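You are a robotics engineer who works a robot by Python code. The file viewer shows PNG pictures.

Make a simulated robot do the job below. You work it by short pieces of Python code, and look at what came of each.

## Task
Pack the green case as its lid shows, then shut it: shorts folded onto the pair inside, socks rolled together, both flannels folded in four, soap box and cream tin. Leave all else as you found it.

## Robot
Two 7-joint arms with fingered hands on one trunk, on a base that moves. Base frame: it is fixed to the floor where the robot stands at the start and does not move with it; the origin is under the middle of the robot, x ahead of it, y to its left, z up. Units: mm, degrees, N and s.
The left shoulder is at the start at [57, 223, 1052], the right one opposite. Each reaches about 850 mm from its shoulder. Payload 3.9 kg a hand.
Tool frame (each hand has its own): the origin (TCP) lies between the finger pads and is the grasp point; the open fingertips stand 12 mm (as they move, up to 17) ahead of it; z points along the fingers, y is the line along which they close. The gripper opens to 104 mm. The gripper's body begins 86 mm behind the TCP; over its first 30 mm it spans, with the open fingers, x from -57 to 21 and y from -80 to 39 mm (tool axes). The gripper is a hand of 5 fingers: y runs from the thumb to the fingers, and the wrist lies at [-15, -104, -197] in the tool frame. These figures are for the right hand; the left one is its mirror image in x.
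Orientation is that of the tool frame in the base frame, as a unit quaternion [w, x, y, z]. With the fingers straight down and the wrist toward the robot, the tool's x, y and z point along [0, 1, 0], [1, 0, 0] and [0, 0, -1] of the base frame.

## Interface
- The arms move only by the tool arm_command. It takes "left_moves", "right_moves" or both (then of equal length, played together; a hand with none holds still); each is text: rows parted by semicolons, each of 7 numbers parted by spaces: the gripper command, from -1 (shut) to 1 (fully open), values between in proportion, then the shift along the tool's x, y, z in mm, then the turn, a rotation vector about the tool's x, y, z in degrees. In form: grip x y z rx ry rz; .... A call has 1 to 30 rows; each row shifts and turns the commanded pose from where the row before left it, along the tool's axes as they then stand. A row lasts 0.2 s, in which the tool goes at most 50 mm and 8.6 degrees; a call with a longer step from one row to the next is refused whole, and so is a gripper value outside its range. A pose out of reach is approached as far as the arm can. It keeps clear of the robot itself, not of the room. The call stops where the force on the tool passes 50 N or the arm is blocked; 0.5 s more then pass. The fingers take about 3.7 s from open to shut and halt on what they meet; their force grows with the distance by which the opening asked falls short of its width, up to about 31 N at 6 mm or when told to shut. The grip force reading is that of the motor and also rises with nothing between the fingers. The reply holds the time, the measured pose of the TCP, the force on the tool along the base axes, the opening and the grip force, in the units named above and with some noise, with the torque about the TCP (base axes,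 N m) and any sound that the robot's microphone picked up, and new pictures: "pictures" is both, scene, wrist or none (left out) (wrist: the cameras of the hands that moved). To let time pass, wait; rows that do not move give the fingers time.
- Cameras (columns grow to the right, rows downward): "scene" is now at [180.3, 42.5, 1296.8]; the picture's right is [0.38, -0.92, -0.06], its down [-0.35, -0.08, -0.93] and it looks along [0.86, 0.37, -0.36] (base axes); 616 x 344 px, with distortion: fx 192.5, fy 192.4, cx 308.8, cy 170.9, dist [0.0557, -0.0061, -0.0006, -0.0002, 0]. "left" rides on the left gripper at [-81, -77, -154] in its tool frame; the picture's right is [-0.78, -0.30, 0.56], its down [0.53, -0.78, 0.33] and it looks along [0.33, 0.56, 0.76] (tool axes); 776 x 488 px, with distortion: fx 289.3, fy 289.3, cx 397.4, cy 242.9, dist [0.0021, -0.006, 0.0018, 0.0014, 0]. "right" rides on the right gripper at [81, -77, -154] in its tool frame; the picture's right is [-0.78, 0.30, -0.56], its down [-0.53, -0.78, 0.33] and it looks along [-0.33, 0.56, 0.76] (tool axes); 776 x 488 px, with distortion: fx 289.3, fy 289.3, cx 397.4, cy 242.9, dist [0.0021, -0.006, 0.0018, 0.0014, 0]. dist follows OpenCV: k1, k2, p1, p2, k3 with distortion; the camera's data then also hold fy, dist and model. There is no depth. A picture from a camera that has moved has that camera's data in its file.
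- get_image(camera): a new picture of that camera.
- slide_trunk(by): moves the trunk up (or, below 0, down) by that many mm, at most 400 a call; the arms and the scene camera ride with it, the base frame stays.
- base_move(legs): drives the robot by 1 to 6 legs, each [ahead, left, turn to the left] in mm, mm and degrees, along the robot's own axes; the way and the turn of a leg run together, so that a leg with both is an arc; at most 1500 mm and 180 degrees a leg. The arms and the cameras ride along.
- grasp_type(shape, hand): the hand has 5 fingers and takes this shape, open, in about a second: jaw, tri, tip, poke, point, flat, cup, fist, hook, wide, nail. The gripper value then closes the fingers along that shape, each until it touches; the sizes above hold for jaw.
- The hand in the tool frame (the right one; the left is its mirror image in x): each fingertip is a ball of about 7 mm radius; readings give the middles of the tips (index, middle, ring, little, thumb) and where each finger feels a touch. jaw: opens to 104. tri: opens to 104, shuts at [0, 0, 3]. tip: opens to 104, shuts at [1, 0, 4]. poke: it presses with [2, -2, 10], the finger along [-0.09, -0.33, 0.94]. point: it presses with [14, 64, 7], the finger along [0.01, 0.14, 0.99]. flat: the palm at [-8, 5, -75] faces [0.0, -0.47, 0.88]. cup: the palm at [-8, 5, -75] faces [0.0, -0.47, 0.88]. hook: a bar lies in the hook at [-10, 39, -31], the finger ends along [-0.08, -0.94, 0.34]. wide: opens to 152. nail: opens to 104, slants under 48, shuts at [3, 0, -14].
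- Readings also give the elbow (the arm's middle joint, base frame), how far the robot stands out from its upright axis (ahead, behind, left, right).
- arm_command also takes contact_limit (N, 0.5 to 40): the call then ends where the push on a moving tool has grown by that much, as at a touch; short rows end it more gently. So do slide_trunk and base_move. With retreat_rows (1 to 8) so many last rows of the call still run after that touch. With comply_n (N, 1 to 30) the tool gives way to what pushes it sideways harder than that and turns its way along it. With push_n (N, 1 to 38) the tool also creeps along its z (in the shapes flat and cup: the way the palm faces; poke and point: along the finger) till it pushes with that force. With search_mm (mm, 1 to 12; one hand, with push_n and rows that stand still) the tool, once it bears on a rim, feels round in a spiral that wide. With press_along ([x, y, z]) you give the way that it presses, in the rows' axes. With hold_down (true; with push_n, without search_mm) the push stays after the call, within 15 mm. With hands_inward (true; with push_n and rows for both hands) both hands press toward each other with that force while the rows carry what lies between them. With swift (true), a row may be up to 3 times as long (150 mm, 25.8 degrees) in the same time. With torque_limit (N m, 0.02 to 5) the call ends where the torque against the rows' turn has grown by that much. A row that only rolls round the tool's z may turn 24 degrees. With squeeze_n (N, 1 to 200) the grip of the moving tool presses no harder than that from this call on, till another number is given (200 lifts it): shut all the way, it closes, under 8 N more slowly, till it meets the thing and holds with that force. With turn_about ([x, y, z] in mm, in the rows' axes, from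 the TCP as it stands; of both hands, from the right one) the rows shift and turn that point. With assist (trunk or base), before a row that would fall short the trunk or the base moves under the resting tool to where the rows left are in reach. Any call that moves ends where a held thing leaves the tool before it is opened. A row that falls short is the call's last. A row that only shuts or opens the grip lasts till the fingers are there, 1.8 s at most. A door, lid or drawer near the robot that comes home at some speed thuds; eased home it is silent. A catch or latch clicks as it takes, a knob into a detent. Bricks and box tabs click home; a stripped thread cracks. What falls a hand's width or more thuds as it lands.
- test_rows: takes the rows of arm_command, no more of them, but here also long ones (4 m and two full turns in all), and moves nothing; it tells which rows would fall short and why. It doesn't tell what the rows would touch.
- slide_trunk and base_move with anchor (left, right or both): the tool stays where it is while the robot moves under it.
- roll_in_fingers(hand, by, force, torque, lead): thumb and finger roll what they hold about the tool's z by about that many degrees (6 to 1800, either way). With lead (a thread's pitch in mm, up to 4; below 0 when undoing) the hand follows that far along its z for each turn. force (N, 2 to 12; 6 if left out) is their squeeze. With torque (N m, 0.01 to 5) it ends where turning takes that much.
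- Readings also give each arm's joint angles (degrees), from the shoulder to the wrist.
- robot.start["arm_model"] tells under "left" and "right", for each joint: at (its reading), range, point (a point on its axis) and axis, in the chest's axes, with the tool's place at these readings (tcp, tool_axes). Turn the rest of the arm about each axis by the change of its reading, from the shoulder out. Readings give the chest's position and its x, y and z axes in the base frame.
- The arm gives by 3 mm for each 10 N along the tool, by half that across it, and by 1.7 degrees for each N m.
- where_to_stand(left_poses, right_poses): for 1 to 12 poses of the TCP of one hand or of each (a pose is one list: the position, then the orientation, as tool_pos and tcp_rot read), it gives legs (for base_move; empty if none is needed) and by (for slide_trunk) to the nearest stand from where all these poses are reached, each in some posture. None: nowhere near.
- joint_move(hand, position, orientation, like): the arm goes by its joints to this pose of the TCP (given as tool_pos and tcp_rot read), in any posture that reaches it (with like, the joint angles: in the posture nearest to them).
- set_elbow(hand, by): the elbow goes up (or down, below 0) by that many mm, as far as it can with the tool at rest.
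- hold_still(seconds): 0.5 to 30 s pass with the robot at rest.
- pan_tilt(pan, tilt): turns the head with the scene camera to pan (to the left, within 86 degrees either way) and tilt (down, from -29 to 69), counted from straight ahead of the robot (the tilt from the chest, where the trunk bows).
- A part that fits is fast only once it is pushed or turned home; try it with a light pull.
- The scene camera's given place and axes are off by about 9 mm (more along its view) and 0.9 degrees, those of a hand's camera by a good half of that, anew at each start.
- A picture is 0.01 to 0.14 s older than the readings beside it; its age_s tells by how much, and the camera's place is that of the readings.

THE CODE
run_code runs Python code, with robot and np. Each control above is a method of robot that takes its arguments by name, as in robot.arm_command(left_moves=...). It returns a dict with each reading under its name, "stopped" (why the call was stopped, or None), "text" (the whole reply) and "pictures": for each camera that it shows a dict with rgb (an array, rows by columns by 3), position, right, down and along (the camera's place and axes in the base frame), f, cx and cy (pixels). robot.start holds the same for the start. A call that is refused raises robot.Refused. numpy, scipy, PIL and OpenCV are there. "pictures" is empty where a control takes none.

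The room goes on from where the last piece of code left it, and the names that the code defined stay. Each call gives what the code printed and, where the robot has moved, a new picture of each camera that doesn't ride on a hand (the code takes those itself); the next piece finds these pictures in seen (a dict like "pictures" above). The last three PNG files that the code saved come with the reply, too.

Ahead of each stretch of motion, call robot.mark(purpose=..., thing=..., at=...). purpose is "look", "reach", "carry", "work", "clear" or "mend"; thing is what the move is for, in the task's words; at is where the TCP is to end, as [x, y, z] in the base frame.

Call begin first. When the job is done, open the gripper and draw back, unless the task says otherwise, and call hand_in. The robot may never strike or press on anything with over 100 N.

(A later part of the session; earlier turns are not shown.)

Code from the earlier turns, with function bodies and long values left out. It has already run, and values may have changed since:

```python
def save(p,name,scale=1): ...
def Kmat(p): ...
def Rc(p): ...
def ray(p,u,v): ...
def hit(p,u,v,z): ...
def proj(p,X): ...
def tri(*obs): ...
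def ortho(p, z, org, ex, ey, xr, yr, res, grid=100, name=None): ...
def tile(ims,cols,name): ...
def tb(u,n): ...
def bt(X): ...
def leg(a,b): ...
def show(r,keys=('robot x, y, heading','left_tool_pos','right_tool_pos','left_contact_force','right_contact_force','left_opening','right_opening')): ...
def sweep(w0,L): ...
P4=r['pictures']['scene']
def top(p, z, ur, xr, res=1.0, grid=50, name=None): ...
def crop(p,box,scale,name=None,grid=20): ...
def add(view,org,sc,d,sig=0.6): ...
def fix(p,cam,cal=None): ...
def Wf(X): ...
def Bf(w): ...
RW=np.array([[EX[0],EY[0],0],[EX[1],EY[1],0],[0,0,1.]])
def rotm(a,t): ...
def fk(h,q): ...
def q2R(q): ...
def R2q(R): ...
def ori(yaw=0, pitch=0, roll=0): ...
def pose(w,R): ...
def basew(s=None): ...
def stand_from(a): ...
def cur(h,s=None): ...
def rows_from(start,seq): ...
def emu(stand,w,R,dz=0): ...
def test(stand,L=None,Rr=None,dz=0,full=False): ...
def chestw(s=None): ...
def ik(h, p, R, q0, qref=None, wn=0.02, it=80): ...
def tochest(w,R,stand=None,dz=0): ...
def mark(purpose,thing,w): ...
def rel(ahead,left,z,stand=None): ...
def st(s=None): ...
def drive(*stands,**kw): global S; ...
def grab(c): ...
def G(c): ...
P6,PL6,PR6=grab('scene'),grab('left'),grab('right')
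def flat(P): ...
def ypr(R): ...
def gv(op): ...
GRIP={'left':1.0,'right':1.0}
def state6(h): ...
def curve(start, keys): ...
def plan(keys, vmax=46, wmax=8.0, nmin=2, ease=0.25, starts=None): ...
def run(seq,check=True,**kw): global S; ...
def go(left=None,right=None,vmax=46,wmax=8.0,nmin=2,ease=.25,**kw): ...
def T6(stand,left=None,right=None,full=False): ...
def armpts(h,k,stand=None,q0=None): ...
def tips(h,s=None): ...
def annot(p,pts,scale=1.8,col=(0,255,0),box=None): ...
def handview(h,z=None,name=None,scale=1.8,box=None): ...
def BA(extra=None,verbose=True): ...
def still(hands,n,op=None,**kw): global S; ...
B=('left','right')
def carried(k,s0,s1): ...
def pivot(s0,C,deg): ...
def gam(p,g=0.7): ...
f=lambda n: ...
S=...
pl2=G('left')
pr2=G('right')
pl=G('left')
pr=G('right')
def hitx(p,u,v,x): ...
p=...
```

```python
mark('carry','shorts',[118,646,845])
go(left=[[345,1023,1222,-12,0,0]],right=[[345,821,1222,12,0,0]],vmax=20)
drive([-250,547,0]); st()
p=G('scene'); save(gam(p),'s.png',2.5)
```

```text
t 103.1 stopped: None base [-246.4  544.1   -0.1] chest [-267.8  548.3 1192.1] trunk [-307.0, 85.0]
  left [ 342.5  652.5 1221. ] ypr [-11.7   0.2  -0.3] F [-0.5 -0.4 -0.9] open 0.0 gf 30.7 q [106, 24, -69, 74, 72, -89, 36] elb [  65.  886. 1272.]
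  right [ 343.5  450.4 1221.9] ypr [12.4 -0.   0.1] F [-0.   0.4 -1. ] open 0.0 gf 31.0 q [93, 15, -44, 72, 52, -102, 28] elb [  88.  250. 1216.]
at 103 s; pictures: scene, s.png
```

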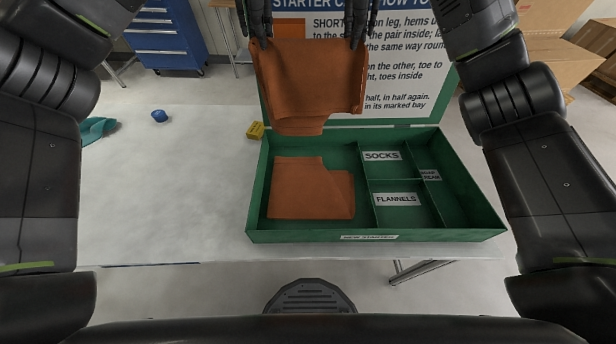

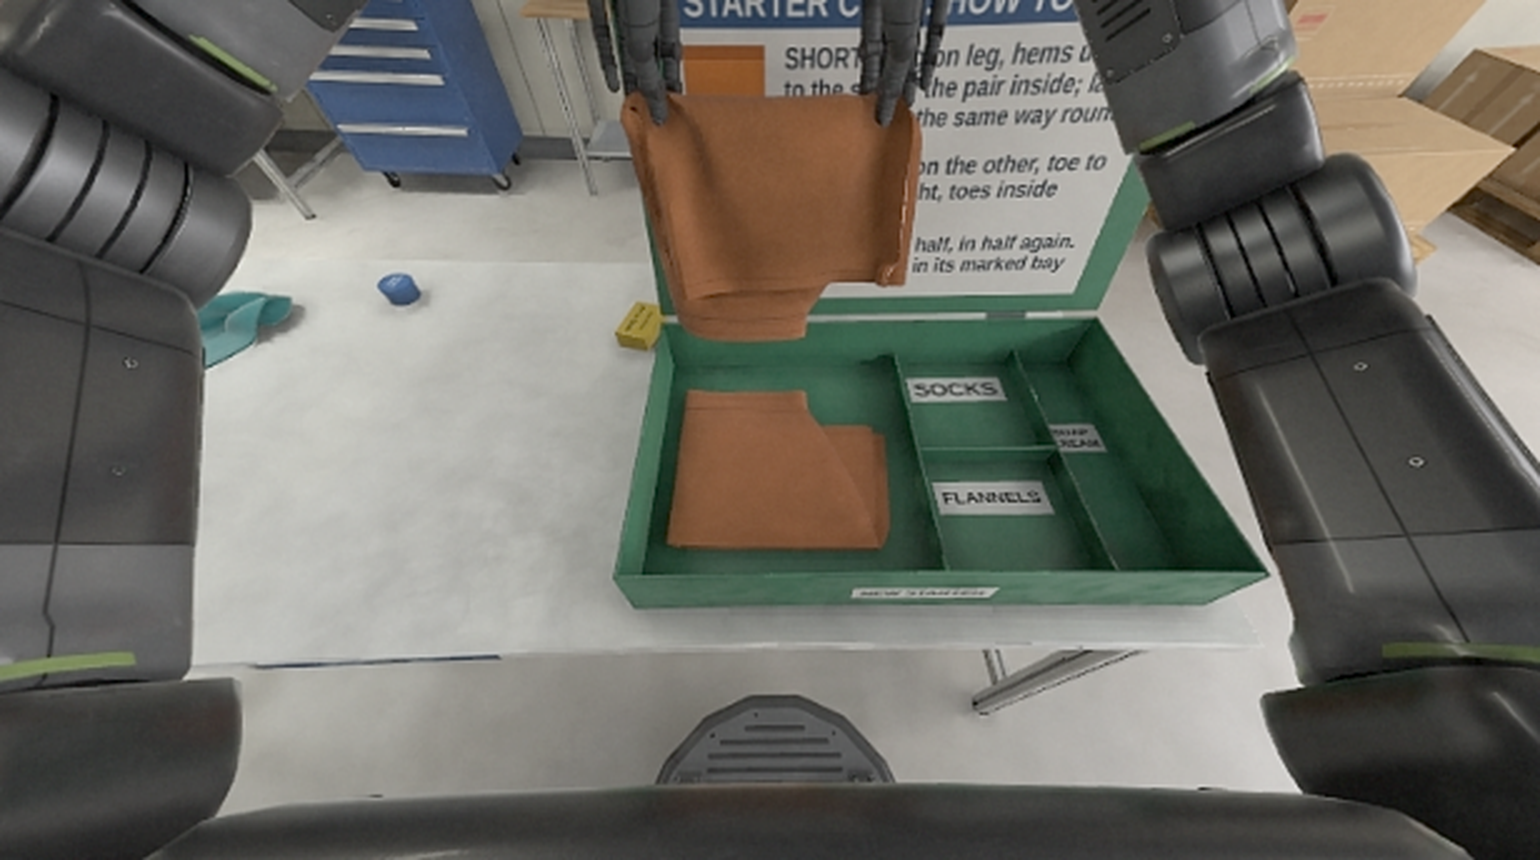

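```python
K=[(388,1130,0),(385,1092,0),(312,1010,2),(205,908,8),(135,856,12)]
mark('carry','shorts',[118,647,845])
go(left=[[x,647,z,-11,pt,0] for x,z,pt in K],right=[[x,445,z,11,pt,0] for x,z,pt in K],vmax=24); st()
p=G('scene');pl=G('left');pr=G('right'); save(gam(p),'s.png',2.5)
tile([top(gam(q),822,(320,740),(0,450),0.7,50) for q in (pl,p,pr)],3,'top.png')
```

```text
t 109.1 stopped: None base [-246.4  543.7   -0.1] chest [-270.4  545.6 1191.6] trunk [-307.0, 85.0]
  left [134.5 644.9 856.7] ypr [-11.3  11.7  -0. ] F [-0.  -0.1  0.1] open 0.0 gf 31.1 q [58, 46, -92, 133, 7, -78, 84] elb [ -27.  988. 1057.]
  right [134.4 444.  855.9] ypr [10.9 11.9  0.1] F [-0.1 -0.3  0.2] open 0.0 gf 30.9 q [31, 41, -63, 132, 3, -80, 62] elb [-97. 120. 971.]
  + left joints allow a turn about the tool's z of : [70.0, -40.0]
  + right joints allow a turn about the tool's z of : [70.0, -290.0]
at 109 s; pictures: scene, s.png, top.png
```

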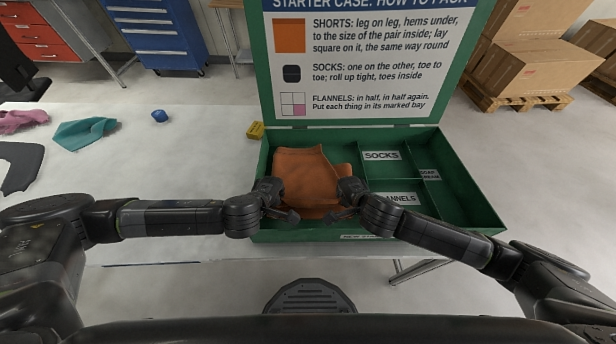

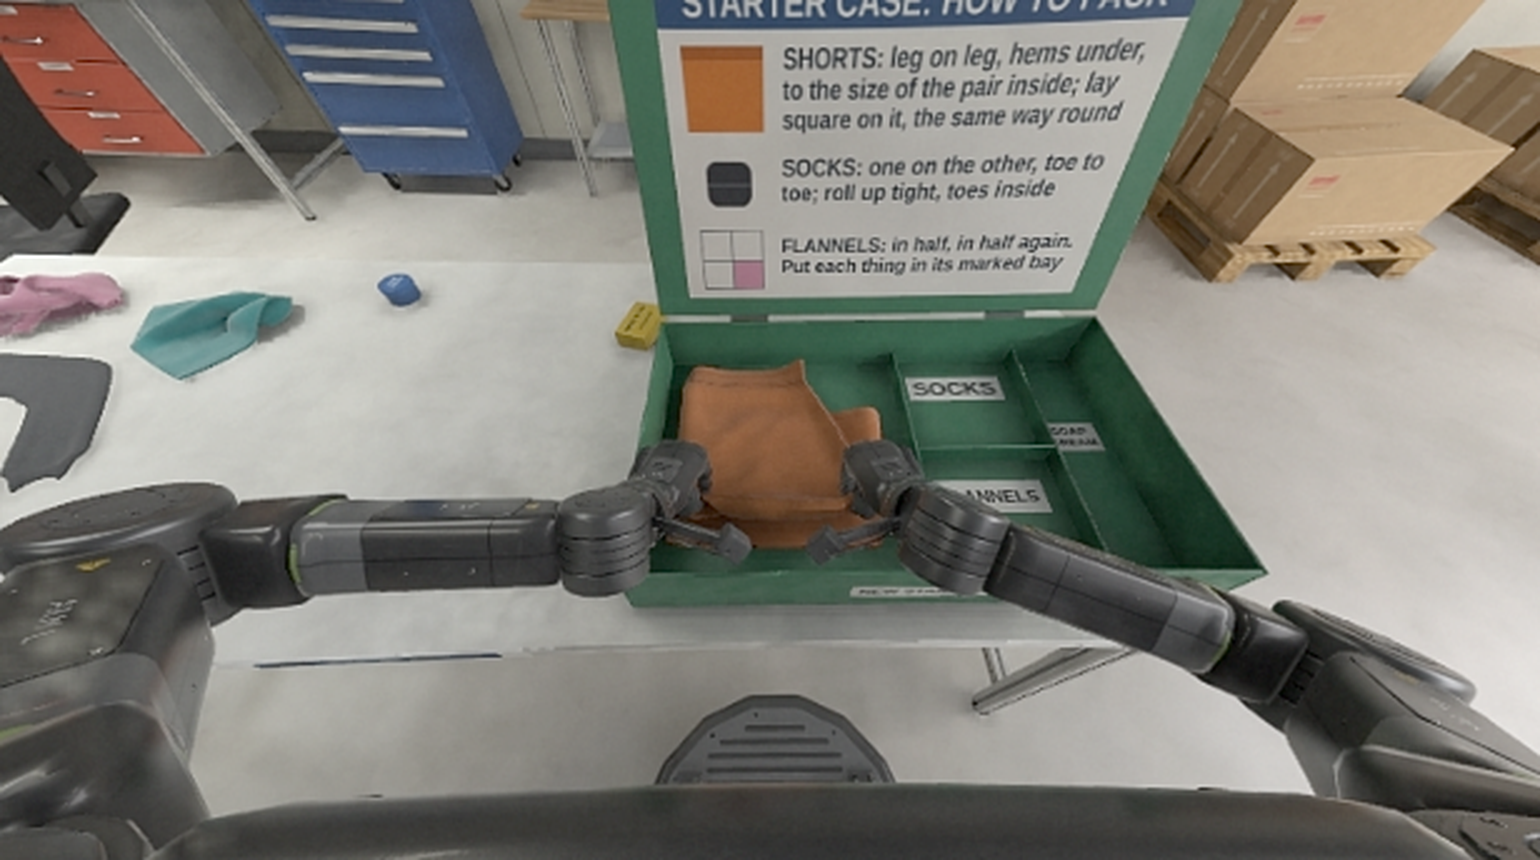

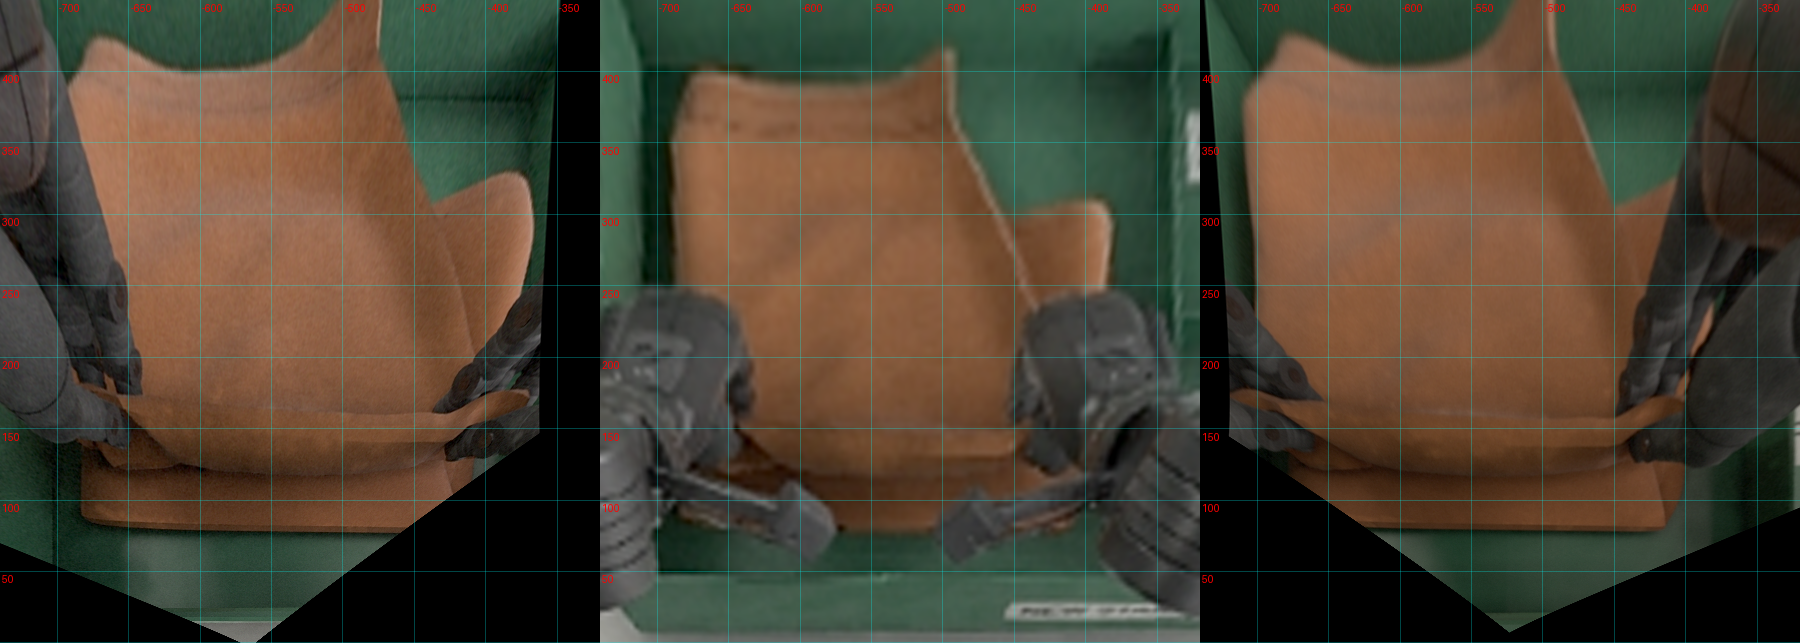

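```python
go(left=[[107,646,848,-11,6,0]],right=[[107,444,848,11,6,0]],vmax=8,contact_limit=5); st()
mark('clear','shorts',[107,646,930])
still(B,2,op=40)
go(left=[[106,646,880,-11,3,0],[108,650,940,-11,0,0]],right=[[106,444,880,11,3,0],[108,440,940,11,0,0]],vmax=22); st()
p=G('scene');pl=G('left');pr=G('right')
tile([top(gam(q),828,(320,740),(0,450),0.7,50) for q in (pl,p,pr)],3,'top.png'); tile([crop(gam(q),(0,0,776,488),1.1,grid=0) for q in (pl,pr)],2,'c.png')
```

```text
t 110.9 stopped: None base [-246.3  543.6   -0.1] chest [-270.3  545.8 1191.6] trunk [-307.0, 85.0]
  left [107.7 646.1 848.5] ypr [-10.8   6.4   0. ] F [ 1.5 -0.1  1.9] open 0.0 gf 31.1 q [57, 45, -92, 135, 11, -82, 83] elb [ -27.  987. 1053.]
  right [107.1 443.9 848.8] ypr [10.9  6.   0.2] F [1.5 0.2 1.4] open 0.0 gf 30.1 q [31, 41, -62, 134, 8, -85, 62] elb [-98. 123. 968.]
  + left joints allow a turn about the tool's z of : [70.0, -40.0]
  + right joints allow a turn about the tool's z of : [60.0, -260.0]
STOPPED stopped in row 4 (right hand): the held thing left the tool; the commanded pose is now the measured one
t 114.1 stopped: stopped in row 4 (right hand): the held thing left the tool; the commanded pose is now the measured one base [-246.4  543.7   -0.1] chest [-270.4  545.8 1192.7] trunk [-307.0, 84.0]
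  left [105.7 646.2 894.4] ypr [-11.    2.2   0.3] F [-0.2  0.  -0.3] open 40.2 gf 0.1 q [64, 45, -87, 138, 26, -87, 81] elb [ -10.  983. 1079.]
  right [105.8 443.2 894.3] ypr [11.   2.5 -0.1] F [0.  0.1 0.2] open 39.2 gf 0.0 q [37, 38, -58, 138, 19, -95, 59] elb [-70. 132. 980.]
  + left joints allow a turn about the tool's z of : [250.0, -80.0]
  + right joints allow a turn about the tool's z of : [20.0, -250.0]
  + stopped in row 4 (right hand) : the held thing left the tool; the commanded pose is now the measured one
at 114 s; pictures: scene, top.png, c.png
```

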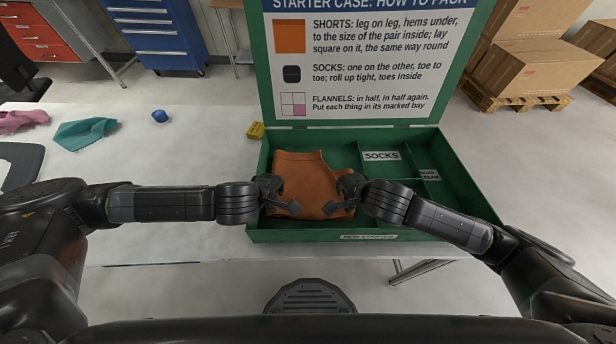

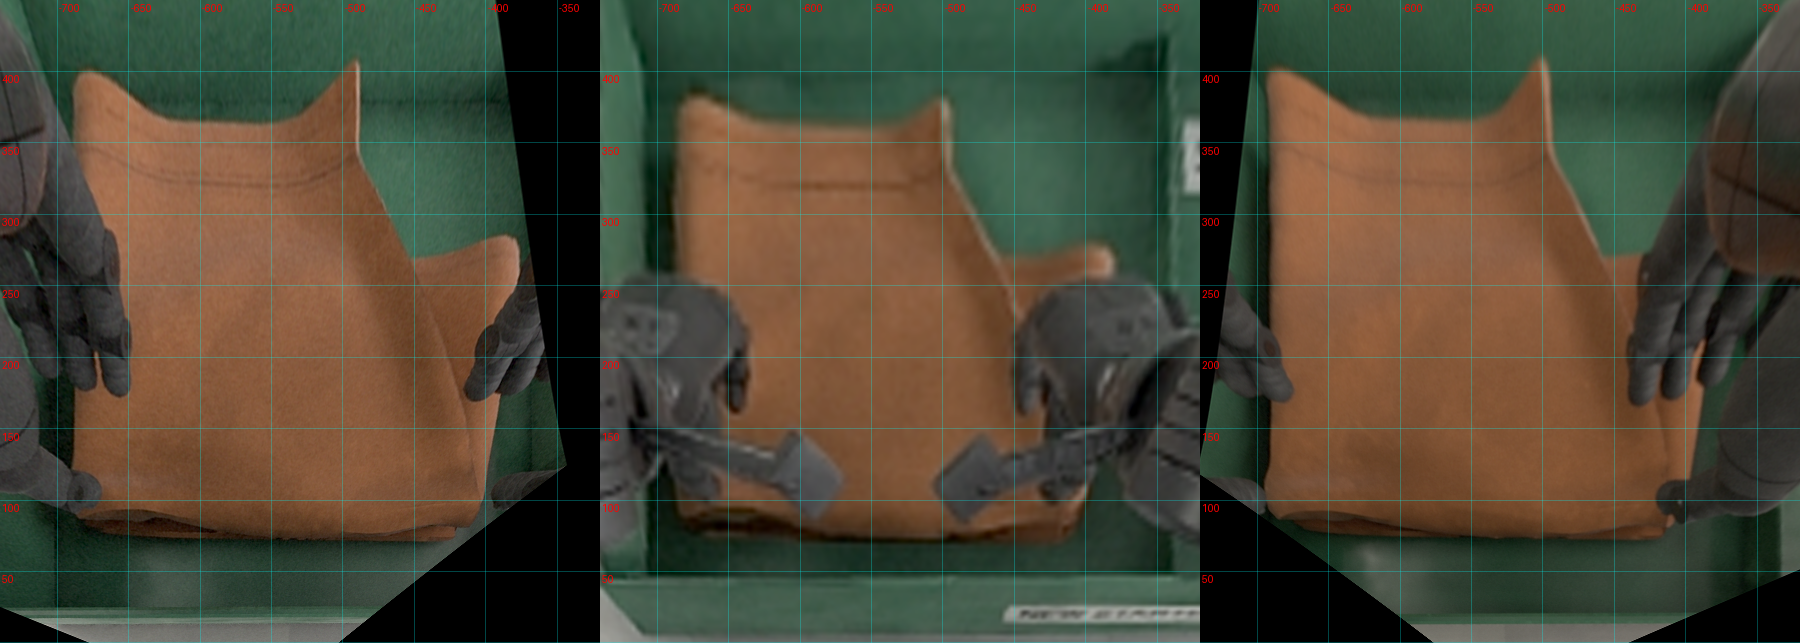

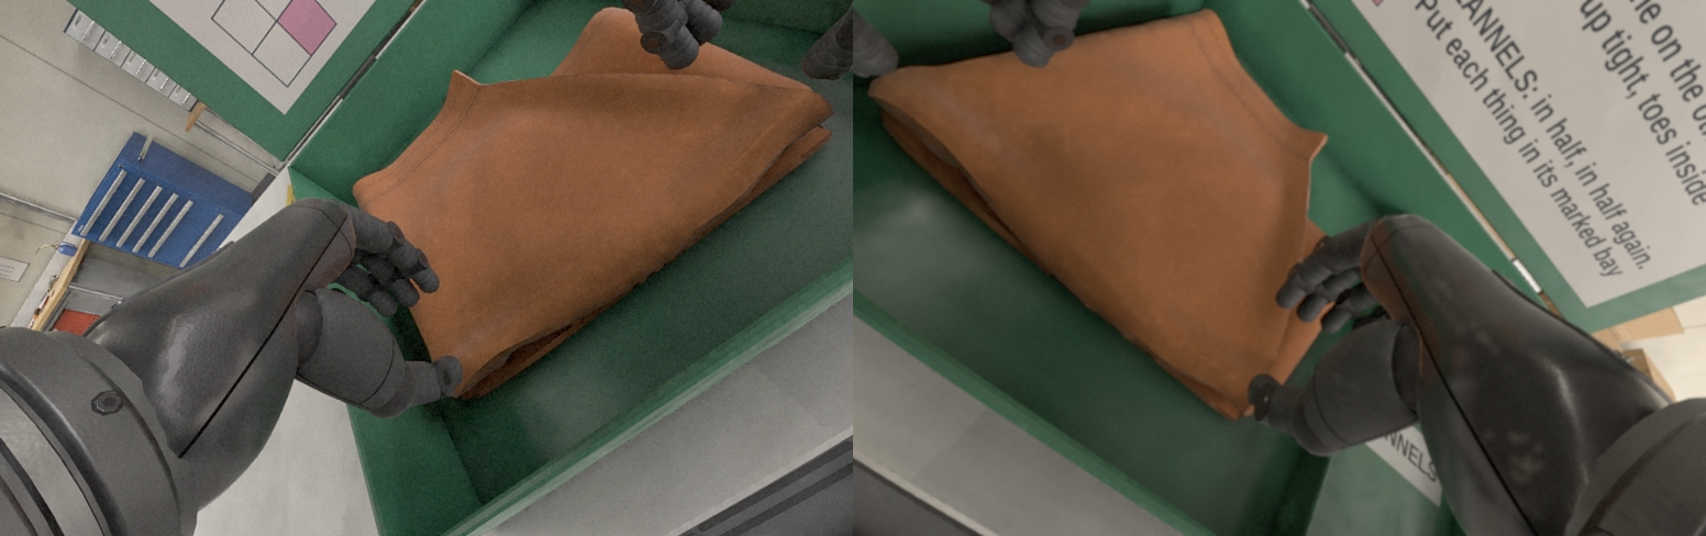

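```python
f6=fix(P6,'scene'); print('leg foot',Wf(hit(f6,460/2.5,608/2.5,0)), Wf(hit(fix(P4,'scene'),195/2.5,710/2.5,0)),Wf(hit(fix(P4,'scene'),1028/2.5,840/2.5,0)))
s1=np.array([-250,1700,-15.]); s0=basew()
Lk=carried([402,1808,990,-92,0,0],s1,s0); Rk=carried([232,1542,990,30,0,0],s1,s0); print(np.round(Lk),np.round(Rk))
print(T6(s1,[[402,1808,990,-92,0,0],[402,1808,815,-92,0,0],[185,1806,815,-88,0,0]],[[232,1542,990,30,0,0],[232,1542,815,30,0,0],[45,1523,815,35,0,0]],True))
mark('reach','socks',[402,1808,815])
ok=go(left=[[112,650,960,-14,0,0,36],[200,720,990,-40,0,0],Lk],right=[[112,442,960,13,0,0,36],[170,440,985,28,0,0],Rk])
if ok:
    PS=[G('scene'),G('right')]
    drive(s1); st()
    p=G('scene');pl=G('left');pr=G('right'); save(gam(p),'s.png',2)
    tile([top(gam(q),804,(1400,1900),(-40,500),0.85,50) for q in (pl,p,pr)],3,'top.png')
    top(gam(PS[0]),828,(320,740),(0,450),0.7,50,'c.png')
```

```text
leg foot [  11.6 1956.3    0. ] [   7.3 1951.9    0. ] [14.3 26.7  0. ]
[356. 816. 990. -77.   0.   0.] [260. 515. 990.  45.   0.   0.]
every row is in reach
t 124.6 stopped: None base [-243.8 1700.7  -15.5] chest [-265.  1707.2 1192.1] trunk [-307.0, 85.0]
  left [ 406.9 1803.7  990.6] ypr [-92.    0.1  -0. ] F [-0.   0.1  0.1] open 36.2 gf 0.1 q [82, 36, -67, 47, 107, -83, -68] elb [ 141. 2012. 1156.]
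  right [ 236.1 1537.9  990.6] ypr [29.6  0.1 -0.1] F [0.1 0.  0.3] open 37.0 gf 0.1 q [61, 23, -49, 100, 55, -83, 12] elb [ -55. 1301. 1048.]
at 125 s; pictures: scene, s.png, top.png, c.png
```

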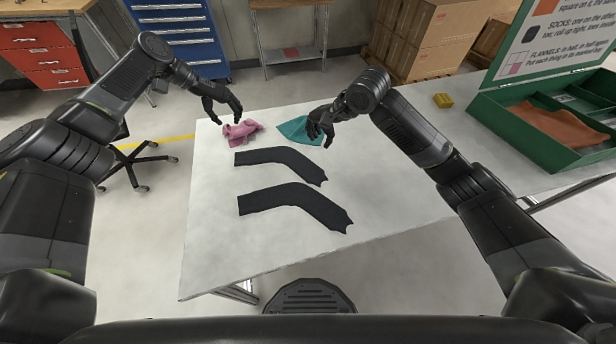

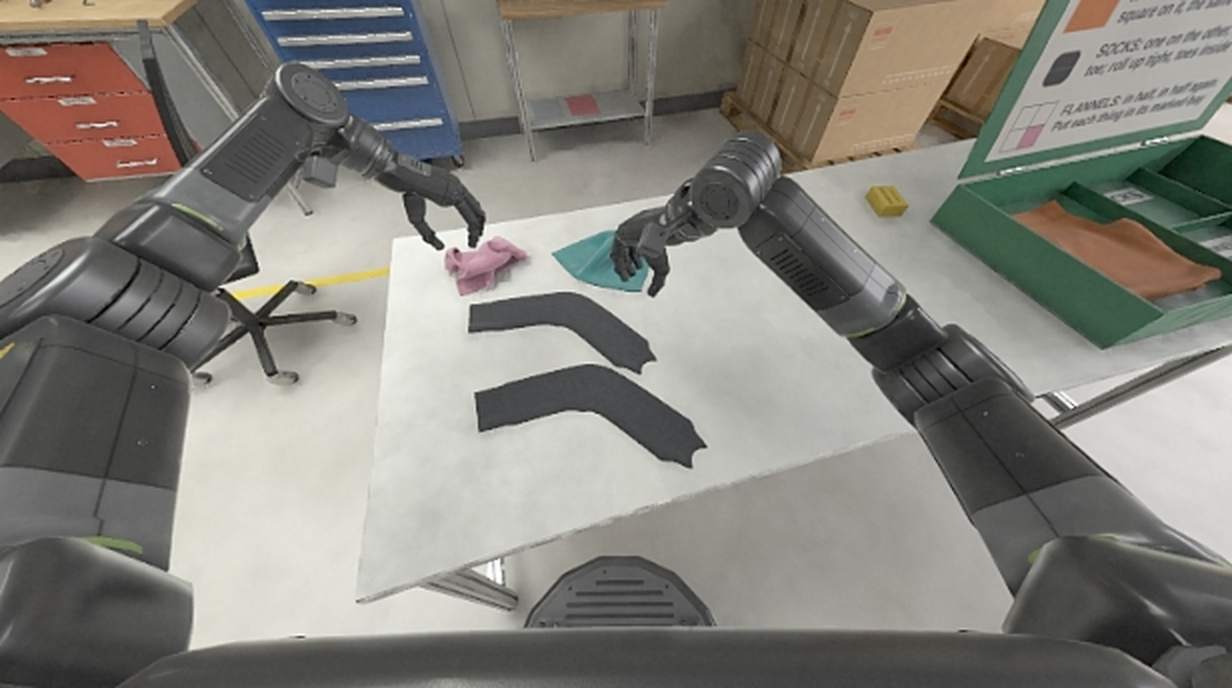

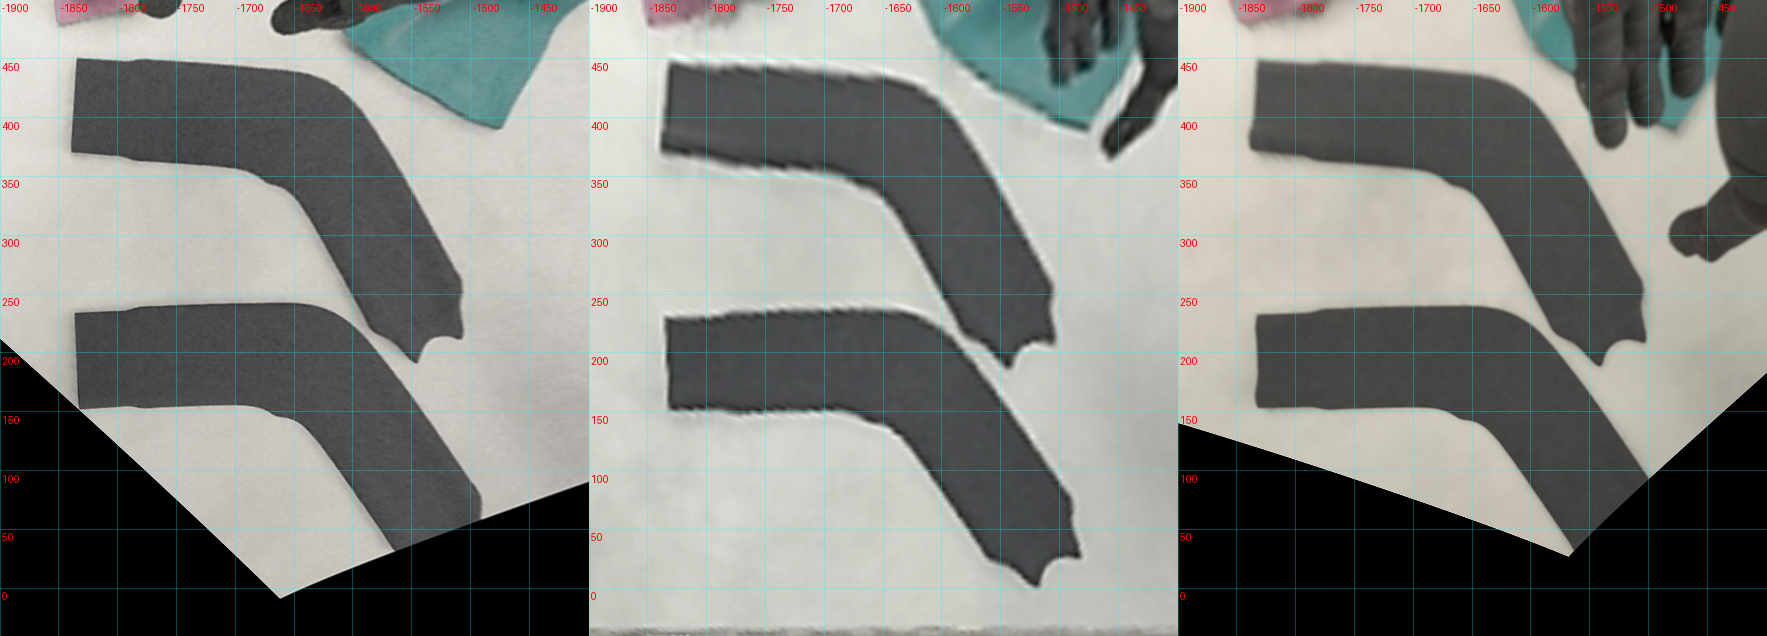

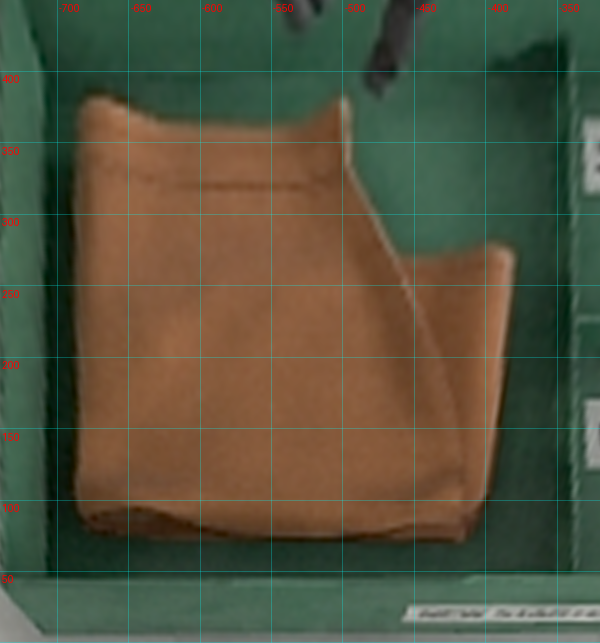

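```python
def closing(hands,shift,op0,op1=0,push=None,dz=0.0):
    # shut while the tool slides along its y, so that one digit stays where it stands
    global S
    n=max(2,int(np.ceil((op0-op1)/5.6))); mv={}
    for h in hands:
        GRIP[h]=gv(op1); sh=shift[h] if isinstance(shift,dict) else shift
        mv[h+'_moves']='; '.join([f'{GRIP[h]:.3f} 0 {sh/n:.2f} {dz/n:.2f} 0 0 0']*n+[f'{GRIP[h]:.3f} 0 0 0 0 0 0'])
    S=robot.arm_command(**mv,**({'push_n':push} if push else {})); return S
mark('reach','socks',[404,1802,815])
go(left=[[404,1803,850,-94,0,0],[404,1803,817,-94,0,0]],right=[[238,1553,850,29,0,0],[238,1553,817,29,0,0]],vmax=35); st()
still(B,5,push_n=4); st()
closing(B,16,36,push=4); st()
pl=G('left');pr=G('right')
mark('carry','socks',[190,1784,822])
a,b=state6('left'),state6('right')
go(left=[[a[0]-12,a[1]-2,866,-94,0,0]],right=[[b[0]-10,b[1]+1,866,29,0,0]],vmax=20); st()
pl2=G('left');pr2=G('right')
tile([crop(gam(p,.55),(150,60,650,440),1.5,grid=0) for p in (pl,pr,pl2,pr2)],2,'c.png')
```

```text
t 126.3 stopped: None base [-243.8 1700.7  -15.5] chest [-265.  1707.5 1192.1] trunk [-307.0, 85.0]
  left [ 404.  1802.9  816.1] ypr [-94.    0.3  -0.2] F [-0.  -0.1  0.2] open 36.2 gf 0.0 q [68, 27, -63, 29, 105, -75, -88] elb [ 134. 1964. 1080.]
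  right [ 238.  1553.   817.5] ypr [29.1  0.  -0.1] F [ 0.4 -0.2  0.3] open 37.0 gf 0.1 q [46, 21, -56, 90, 42, -64, 8] elb [ -99. 1323.  975.]
  + left joints allow a turn about the tool's z of : [0.0, -180.0]
  + right joints allow a turn about the tool's z of : [110.0, -100.0]
t 127.9 stopped: None base [-243.8 1700.7  -15.5] chest [-266.3 1707.6 1192.1] trunk [-307.0, 85.0]
  left [ 403.8 1803.1  813.8] ypr [-94.    0.2  -0. ] F [-0.6 -0.1  4.2] open 36.7 gf 0.0 q [68, 26, -63, 27, 104, -75, -89] elb [ 135. 1960. 1080.]
  right [ 238.1 1553.6  814. ] ypr [29.1  0.3 -0.2] F [-0.2  0.   4.7] open 35.1 gf 0.0 q [45, 21, -56, 90, 42, -63, 8] elb [-100. 1325.  974.]
  + left_mean force : [0.34, 0.12, 2.65]
  + right_mean force : [-0.2, -0.04, 2.54]
  + left joints allow a turn about the tool's z of : [0.0, -180.0]
  + right joints allow a turn about the tool's z of : [110.0, -100.0]
t 130.1 stopped: None base [-243.9 1700.8  -15.5] chest [-265.9 1707.7 1192.1] trunk [-307.0, 85.0]
  left [ 402.7 1786.5  814.5] ypr [-94.    0.3  -0.1] F [-0.2  0.2  3.8] open 0.0 gf 30.9 q [68, 25, -63, 28, 104, -74, -87] elb [ 135. 1955. 1079.]
  right [ 252.4 1561.5  813.8] ypr [29.1  0.1 -0.2] F [-0.3  0.6  4.2] open 0.0 gf 30.9 q [47, 18, -56, 86, 42, -62, 7] elb [ -87. 1336.  977.]
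  + left joints allow a turn about the tool's z of : [0.0, -180.0]
  + right joints allow a turn about the tool's z of : [110.0, -90.0]
t 131.5 stopped: None base [-243.8 1700.7  -15.5] chest [-265.  1707.8 1192.1] trunk [-307.0, 85.0]
  left [ 390.6 1785.3  864.4] ypr [-94.   -0.2   0. ] F [-0.2  0.2 -0.1] open 0.0 gf 31.4 q [69, 33, -63, 46, 102, -75, -75] elb [ 129. 1999. 1089.]
  right [ 241.8 1561.9  864.6] ypr [29.  -0.3  0.2] F [0.1 0.6 0.1] open 0.0 gf 31.2 q [50, 20, -54, 93, 44, -70, 10] elb [ -82. 1325.  990.]
  + left joints allow a turn about the tool's z of : [20.0, -190.0]
  + right joints allow a turn about the tool's z of : [90.0, -110.0]
at 132 s; pictures: scene, c.png
```

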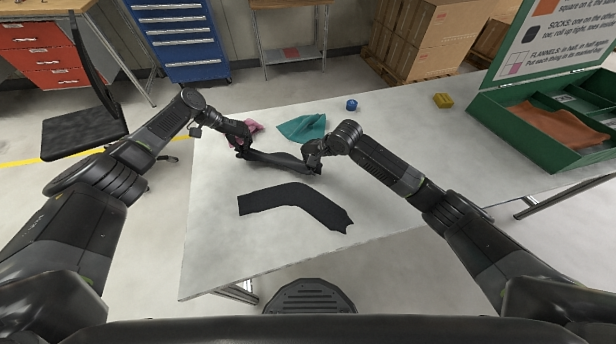

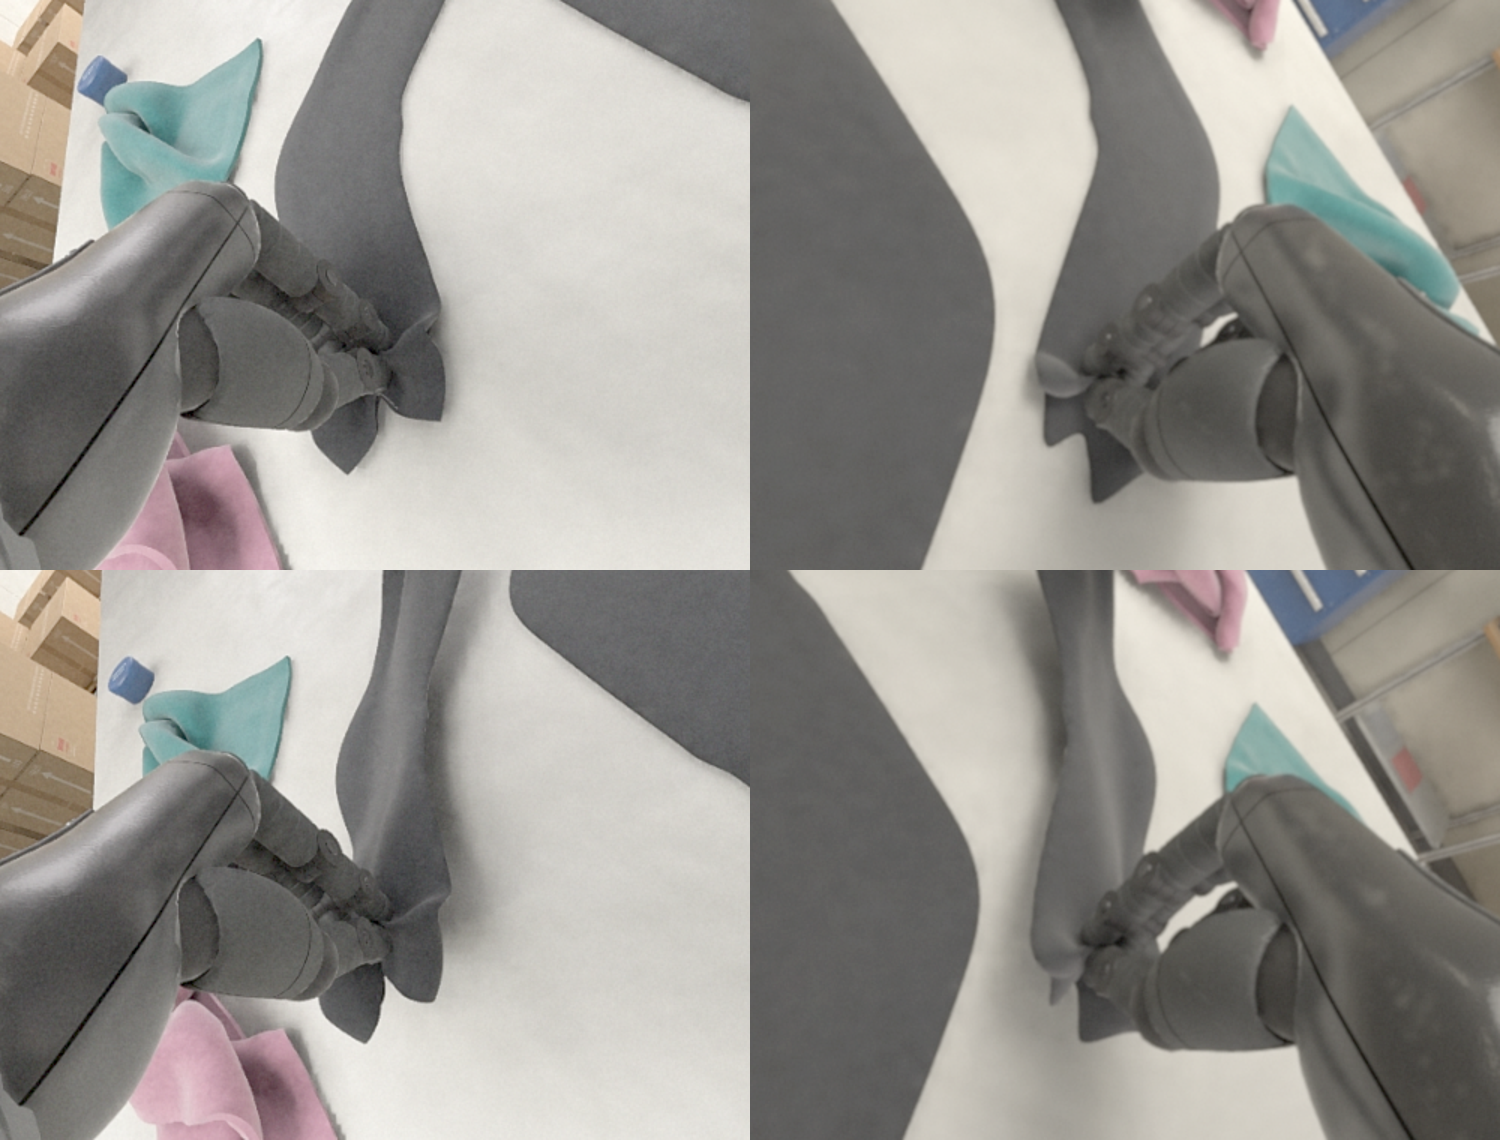

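```python
mark('carry','socks',[188,1781,820])
go(left=[[262,1764,862,-90,0,0],[215,1772,830,-88,0,0],[188,1780,820,-88,0,0]],right=[[130,1530,862,33,0,0],[88,1535,830,35,0,0],[62,1542,820,35,0,0]],vmax=24); st()
p=G('scene');pl=G('left');pr=G('right')
tile([top(gam(q,.5),805,(1430,1880),(-40,330),0.8,50) for q in (pl,p,pr)],3,'top.png')
tile([crop(gam(p,.5),(150,0,650,440),1.5,grid=0) for p in (pl,pr)],2,'c.png')
```

```text
t 135.2 stopped: None base [-243.8 1700.7  -15.5] chest [-267.  1707.8 1191.8] trunk [-307.0, 85.0]
  left [ 186.3 1779.9  820.1] ypr [-88.   -0.2  -0.2] F [ 0.2 -0.1  0.3] open 0.0 gf 31.2 q [50, 59, -70, 107, 87, -49, -36] elb [  40. 2136. 1075.]
  right [  62.7 1543.4  819.5] ypr [34.7  0.4 -0. ] F [ 0.3 -0.1  0.5] open 0.0 gf 31.5 q [28, 41, -55, 126, 36, -66, 16] elb [-221. 1254.  965.]
  + left joints allow a turn about the tool's z of : [170.0, -120.0]
  + right joints allow a turn about the tool's z of : [100.0, -220.0]
at 136 s; pictures: scene, top.png, c.png
```

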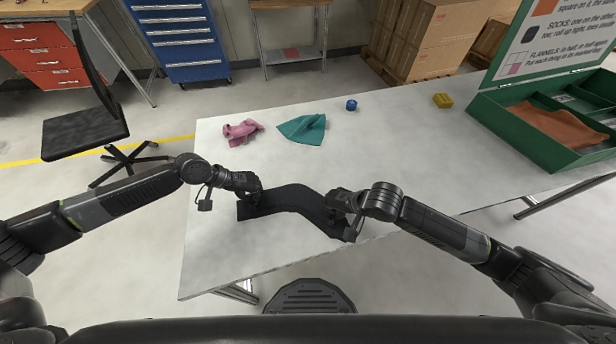

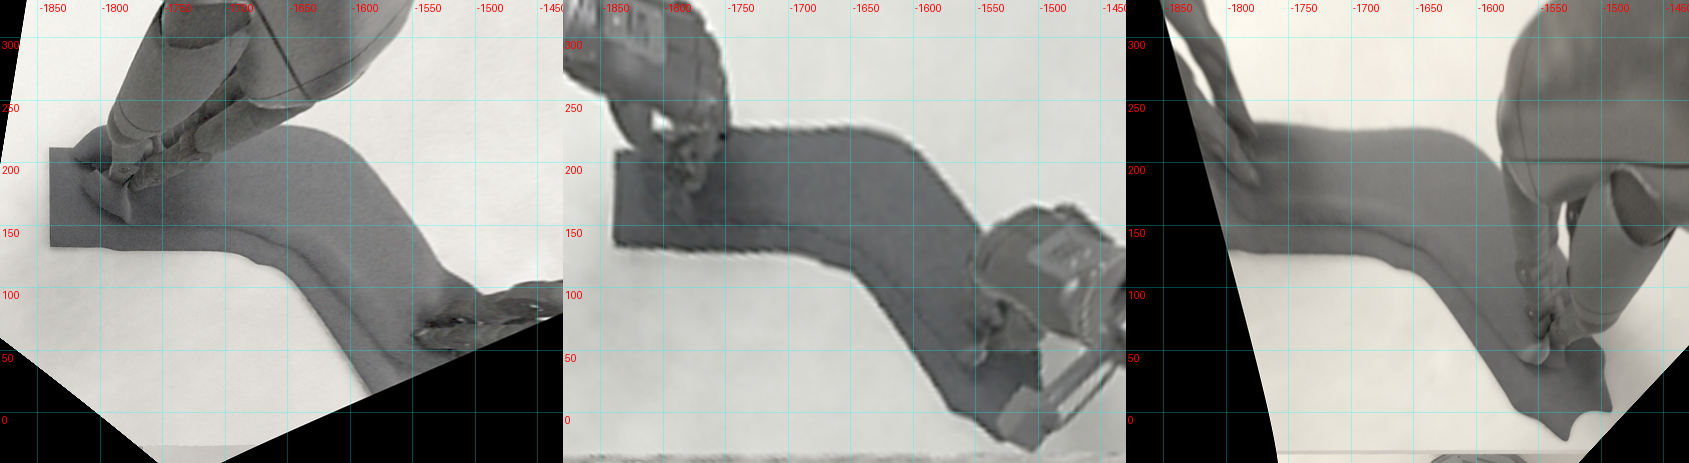

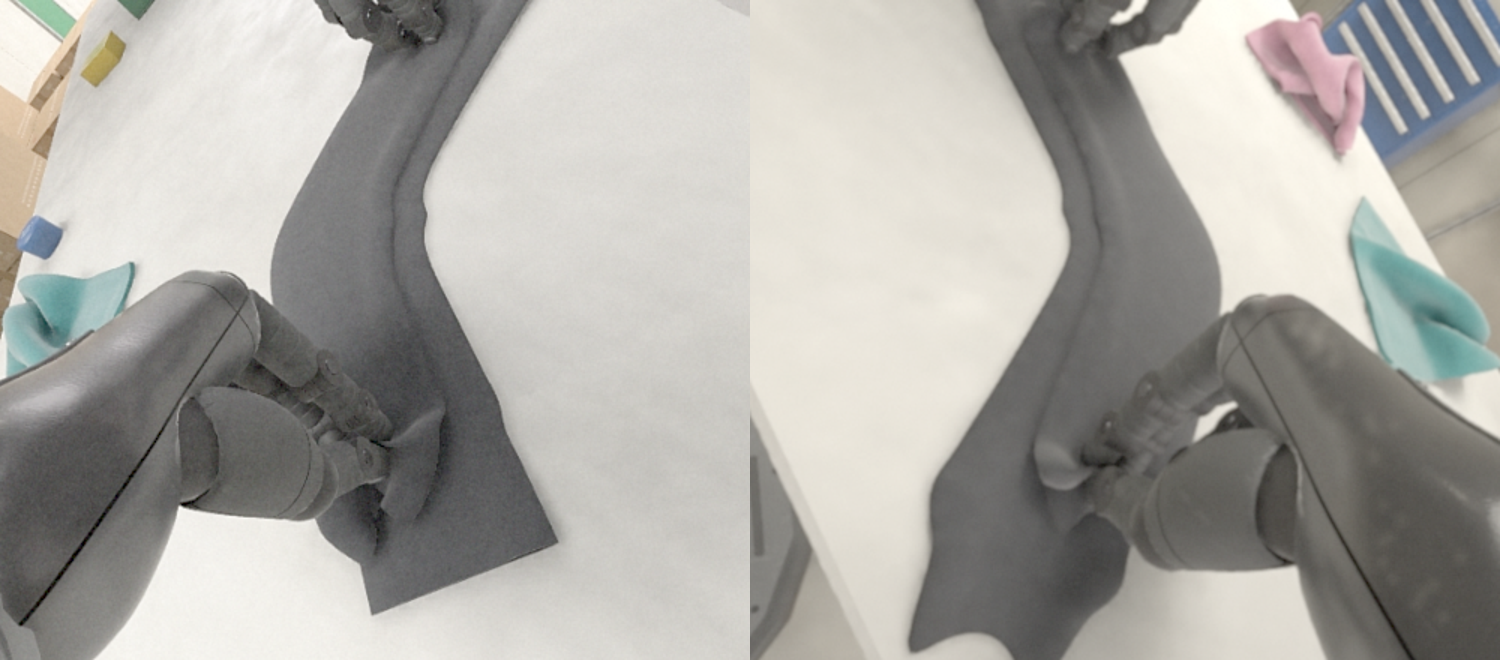

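```python
mark('mend','socks',[165,1787,824])
go(left=[[184,1782,858,-88,-15,0],[164,1789,858,-88,-32,0],[165,1789,826,-88,-32,0]],right=[[58,1543,858,35,-15,0],[36,1547,858,35,-32,0],[37,1547,826,35,-32,0]],vmax=16,wmax=6); st()
p=G('scene');pl=G('left');pr=G('right')
tile([top(gam(q,.5),805,(1430,1880),(-60,330),0.8,50) for q in (pl,p,pr)],3,'top.png')
tile([crop(gam(p,.5),(150,0,650,488),1.4,grid=0) for p in (pl,pr)],2,'c.png')
```

```text
t 139.0 stopped: None base [-243.8 1700.7  -15.5] chest [-266.2 1707.6 1191.7] trunk [-307.0, 85.0]
  left [ 166.8 1789.4  825.3] ypr [-87.9 -31.9   0.4] F [-0.4 -1.8  0.1] open 0.0 gf 31.3 q [63, 45, -80, 108, 68, -82, -11] elb [  96. 2064. 1075.]
  right [  37.  1546.8  825.7] ypr [ 35.3 -32.   -0.2] F [ 0.8  1.7 -0.3] open 0.0 gf 31.0 q [47, 26, -67, 114, 52, -100, 23] elb [-108. 1299.  987.]
  + left joints allow a turn about the tool's z of : [170.0, -80.0]
  + right joints allow a turn about the tool's z of : [150.0, -190.0]
at 139 s; pictures: scene, top.png, c.png
```

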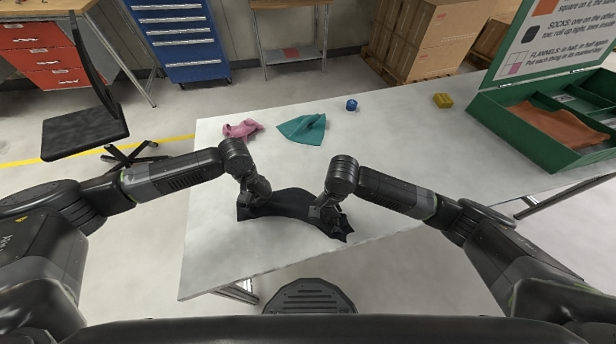

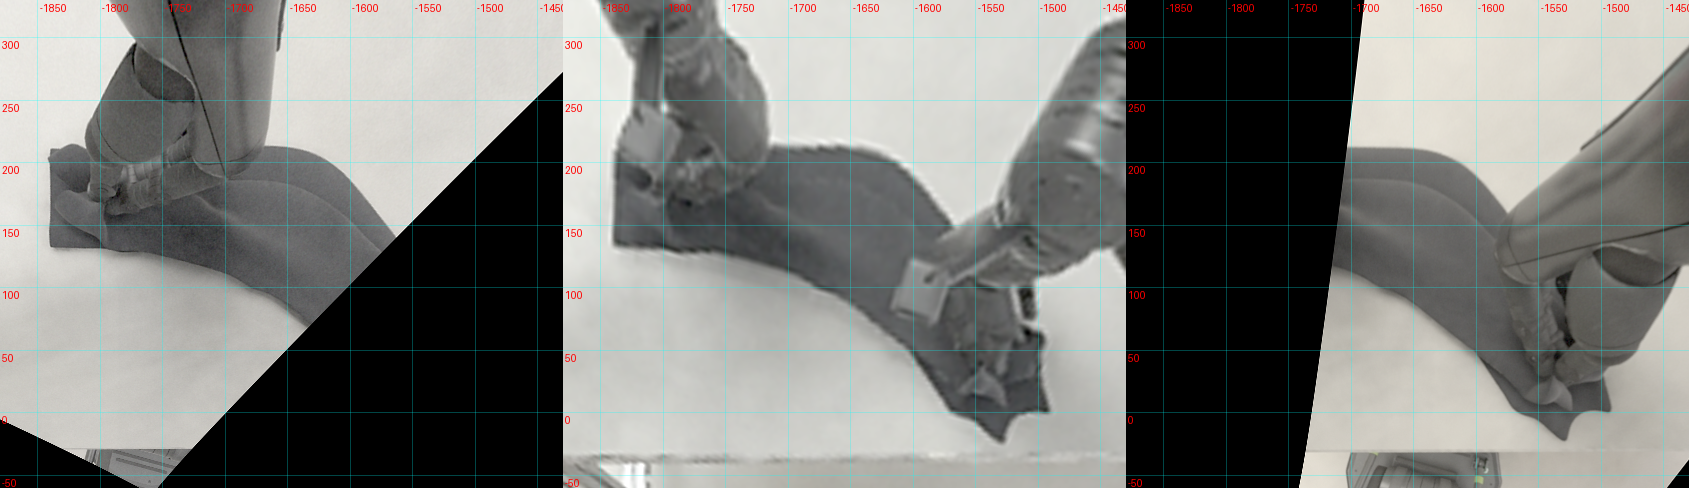

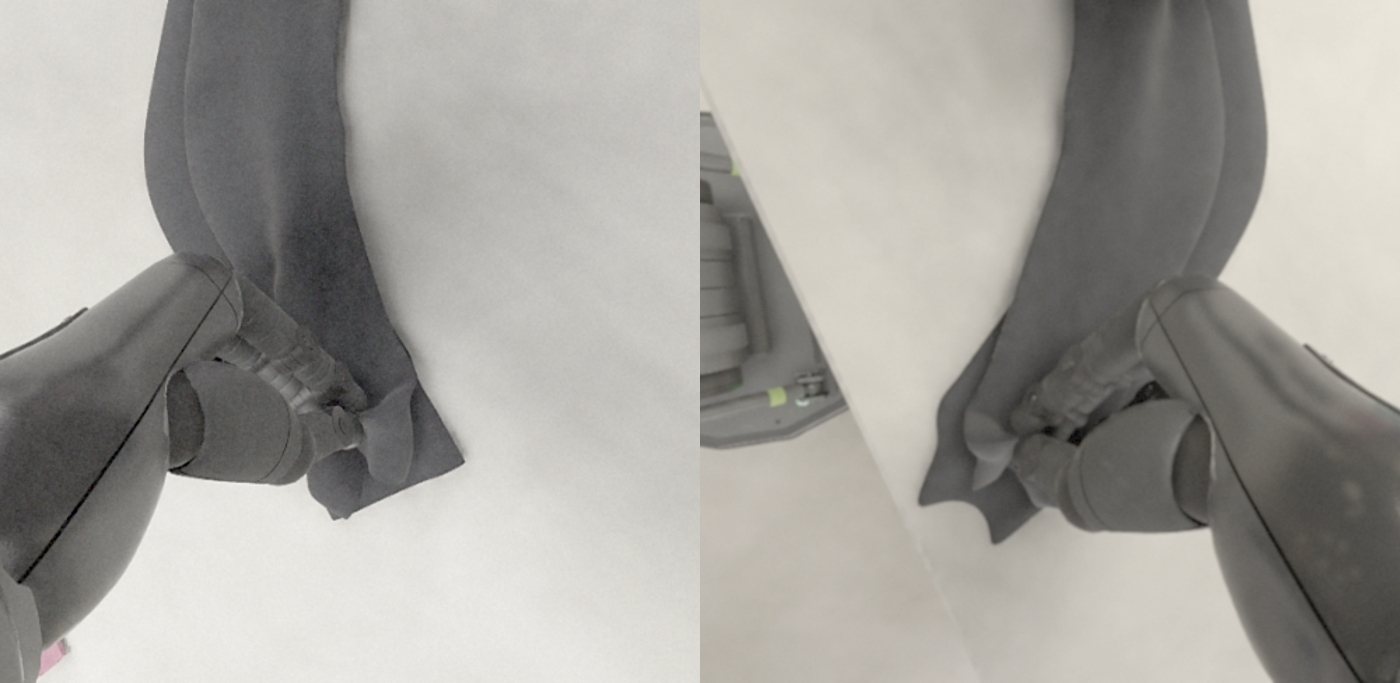

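```python
mark('clear','socks',[165,1790,900])
go(left=[[167,1783,824,-88,-32,0]],right=[[43,1549,824,35,-32,0]],vmax=6)
still(B,2,op=40)
go(left=[[167,1790,850,-88,-25,0],[175,1800,930,-88,-5,0]],right=[[38,1545,850,35,-25,0],[30,1520,930,35,-5,0]],vmax=25); st()
p=G('scene');pl=G('left');pr=G('right')
tile([top(gam(q,.5),805,(1430,1880),(-60,330),0.8,50) for q in (pl,p,pr)],3,'top.png')
tile([crop(gam(p,.5),(150,0,650,488),1.4,grid=0) for p in (pl,pr)],2,'c.png')
```

```text
t 144.4 stopped: None base [-243.8 1700.7  -15.5] chest [-266.9 1707.8 1192.2] trunk [-307.0, 85.0]
  left [ 175.3 1799.8  926.2] ypr [-88.1  -5.5  -0.4] F [-0.1 -0.3 -0.2] open 41.6 gf 0.0 q [62, 64, -65, 117, 91, -65, -26] elb [  43. 2151. 1120.]
  right [  31.3 1520.   925.6] ypr [34.9 -5.4  0.1] F [-0.1  0.4  0.1] open 40.5 gf 0.1 q [43, 45, -51, 138, 55, -84, 24] elb [-184. 1222. 1020.]
  + left joints allow a turn about the tool's z of : [170.0, -160.0]
  + right joints allow a turn about the tool's z of : [110.0, -220.0]
at 144 s; pictures: scene, top.png, c.png
```

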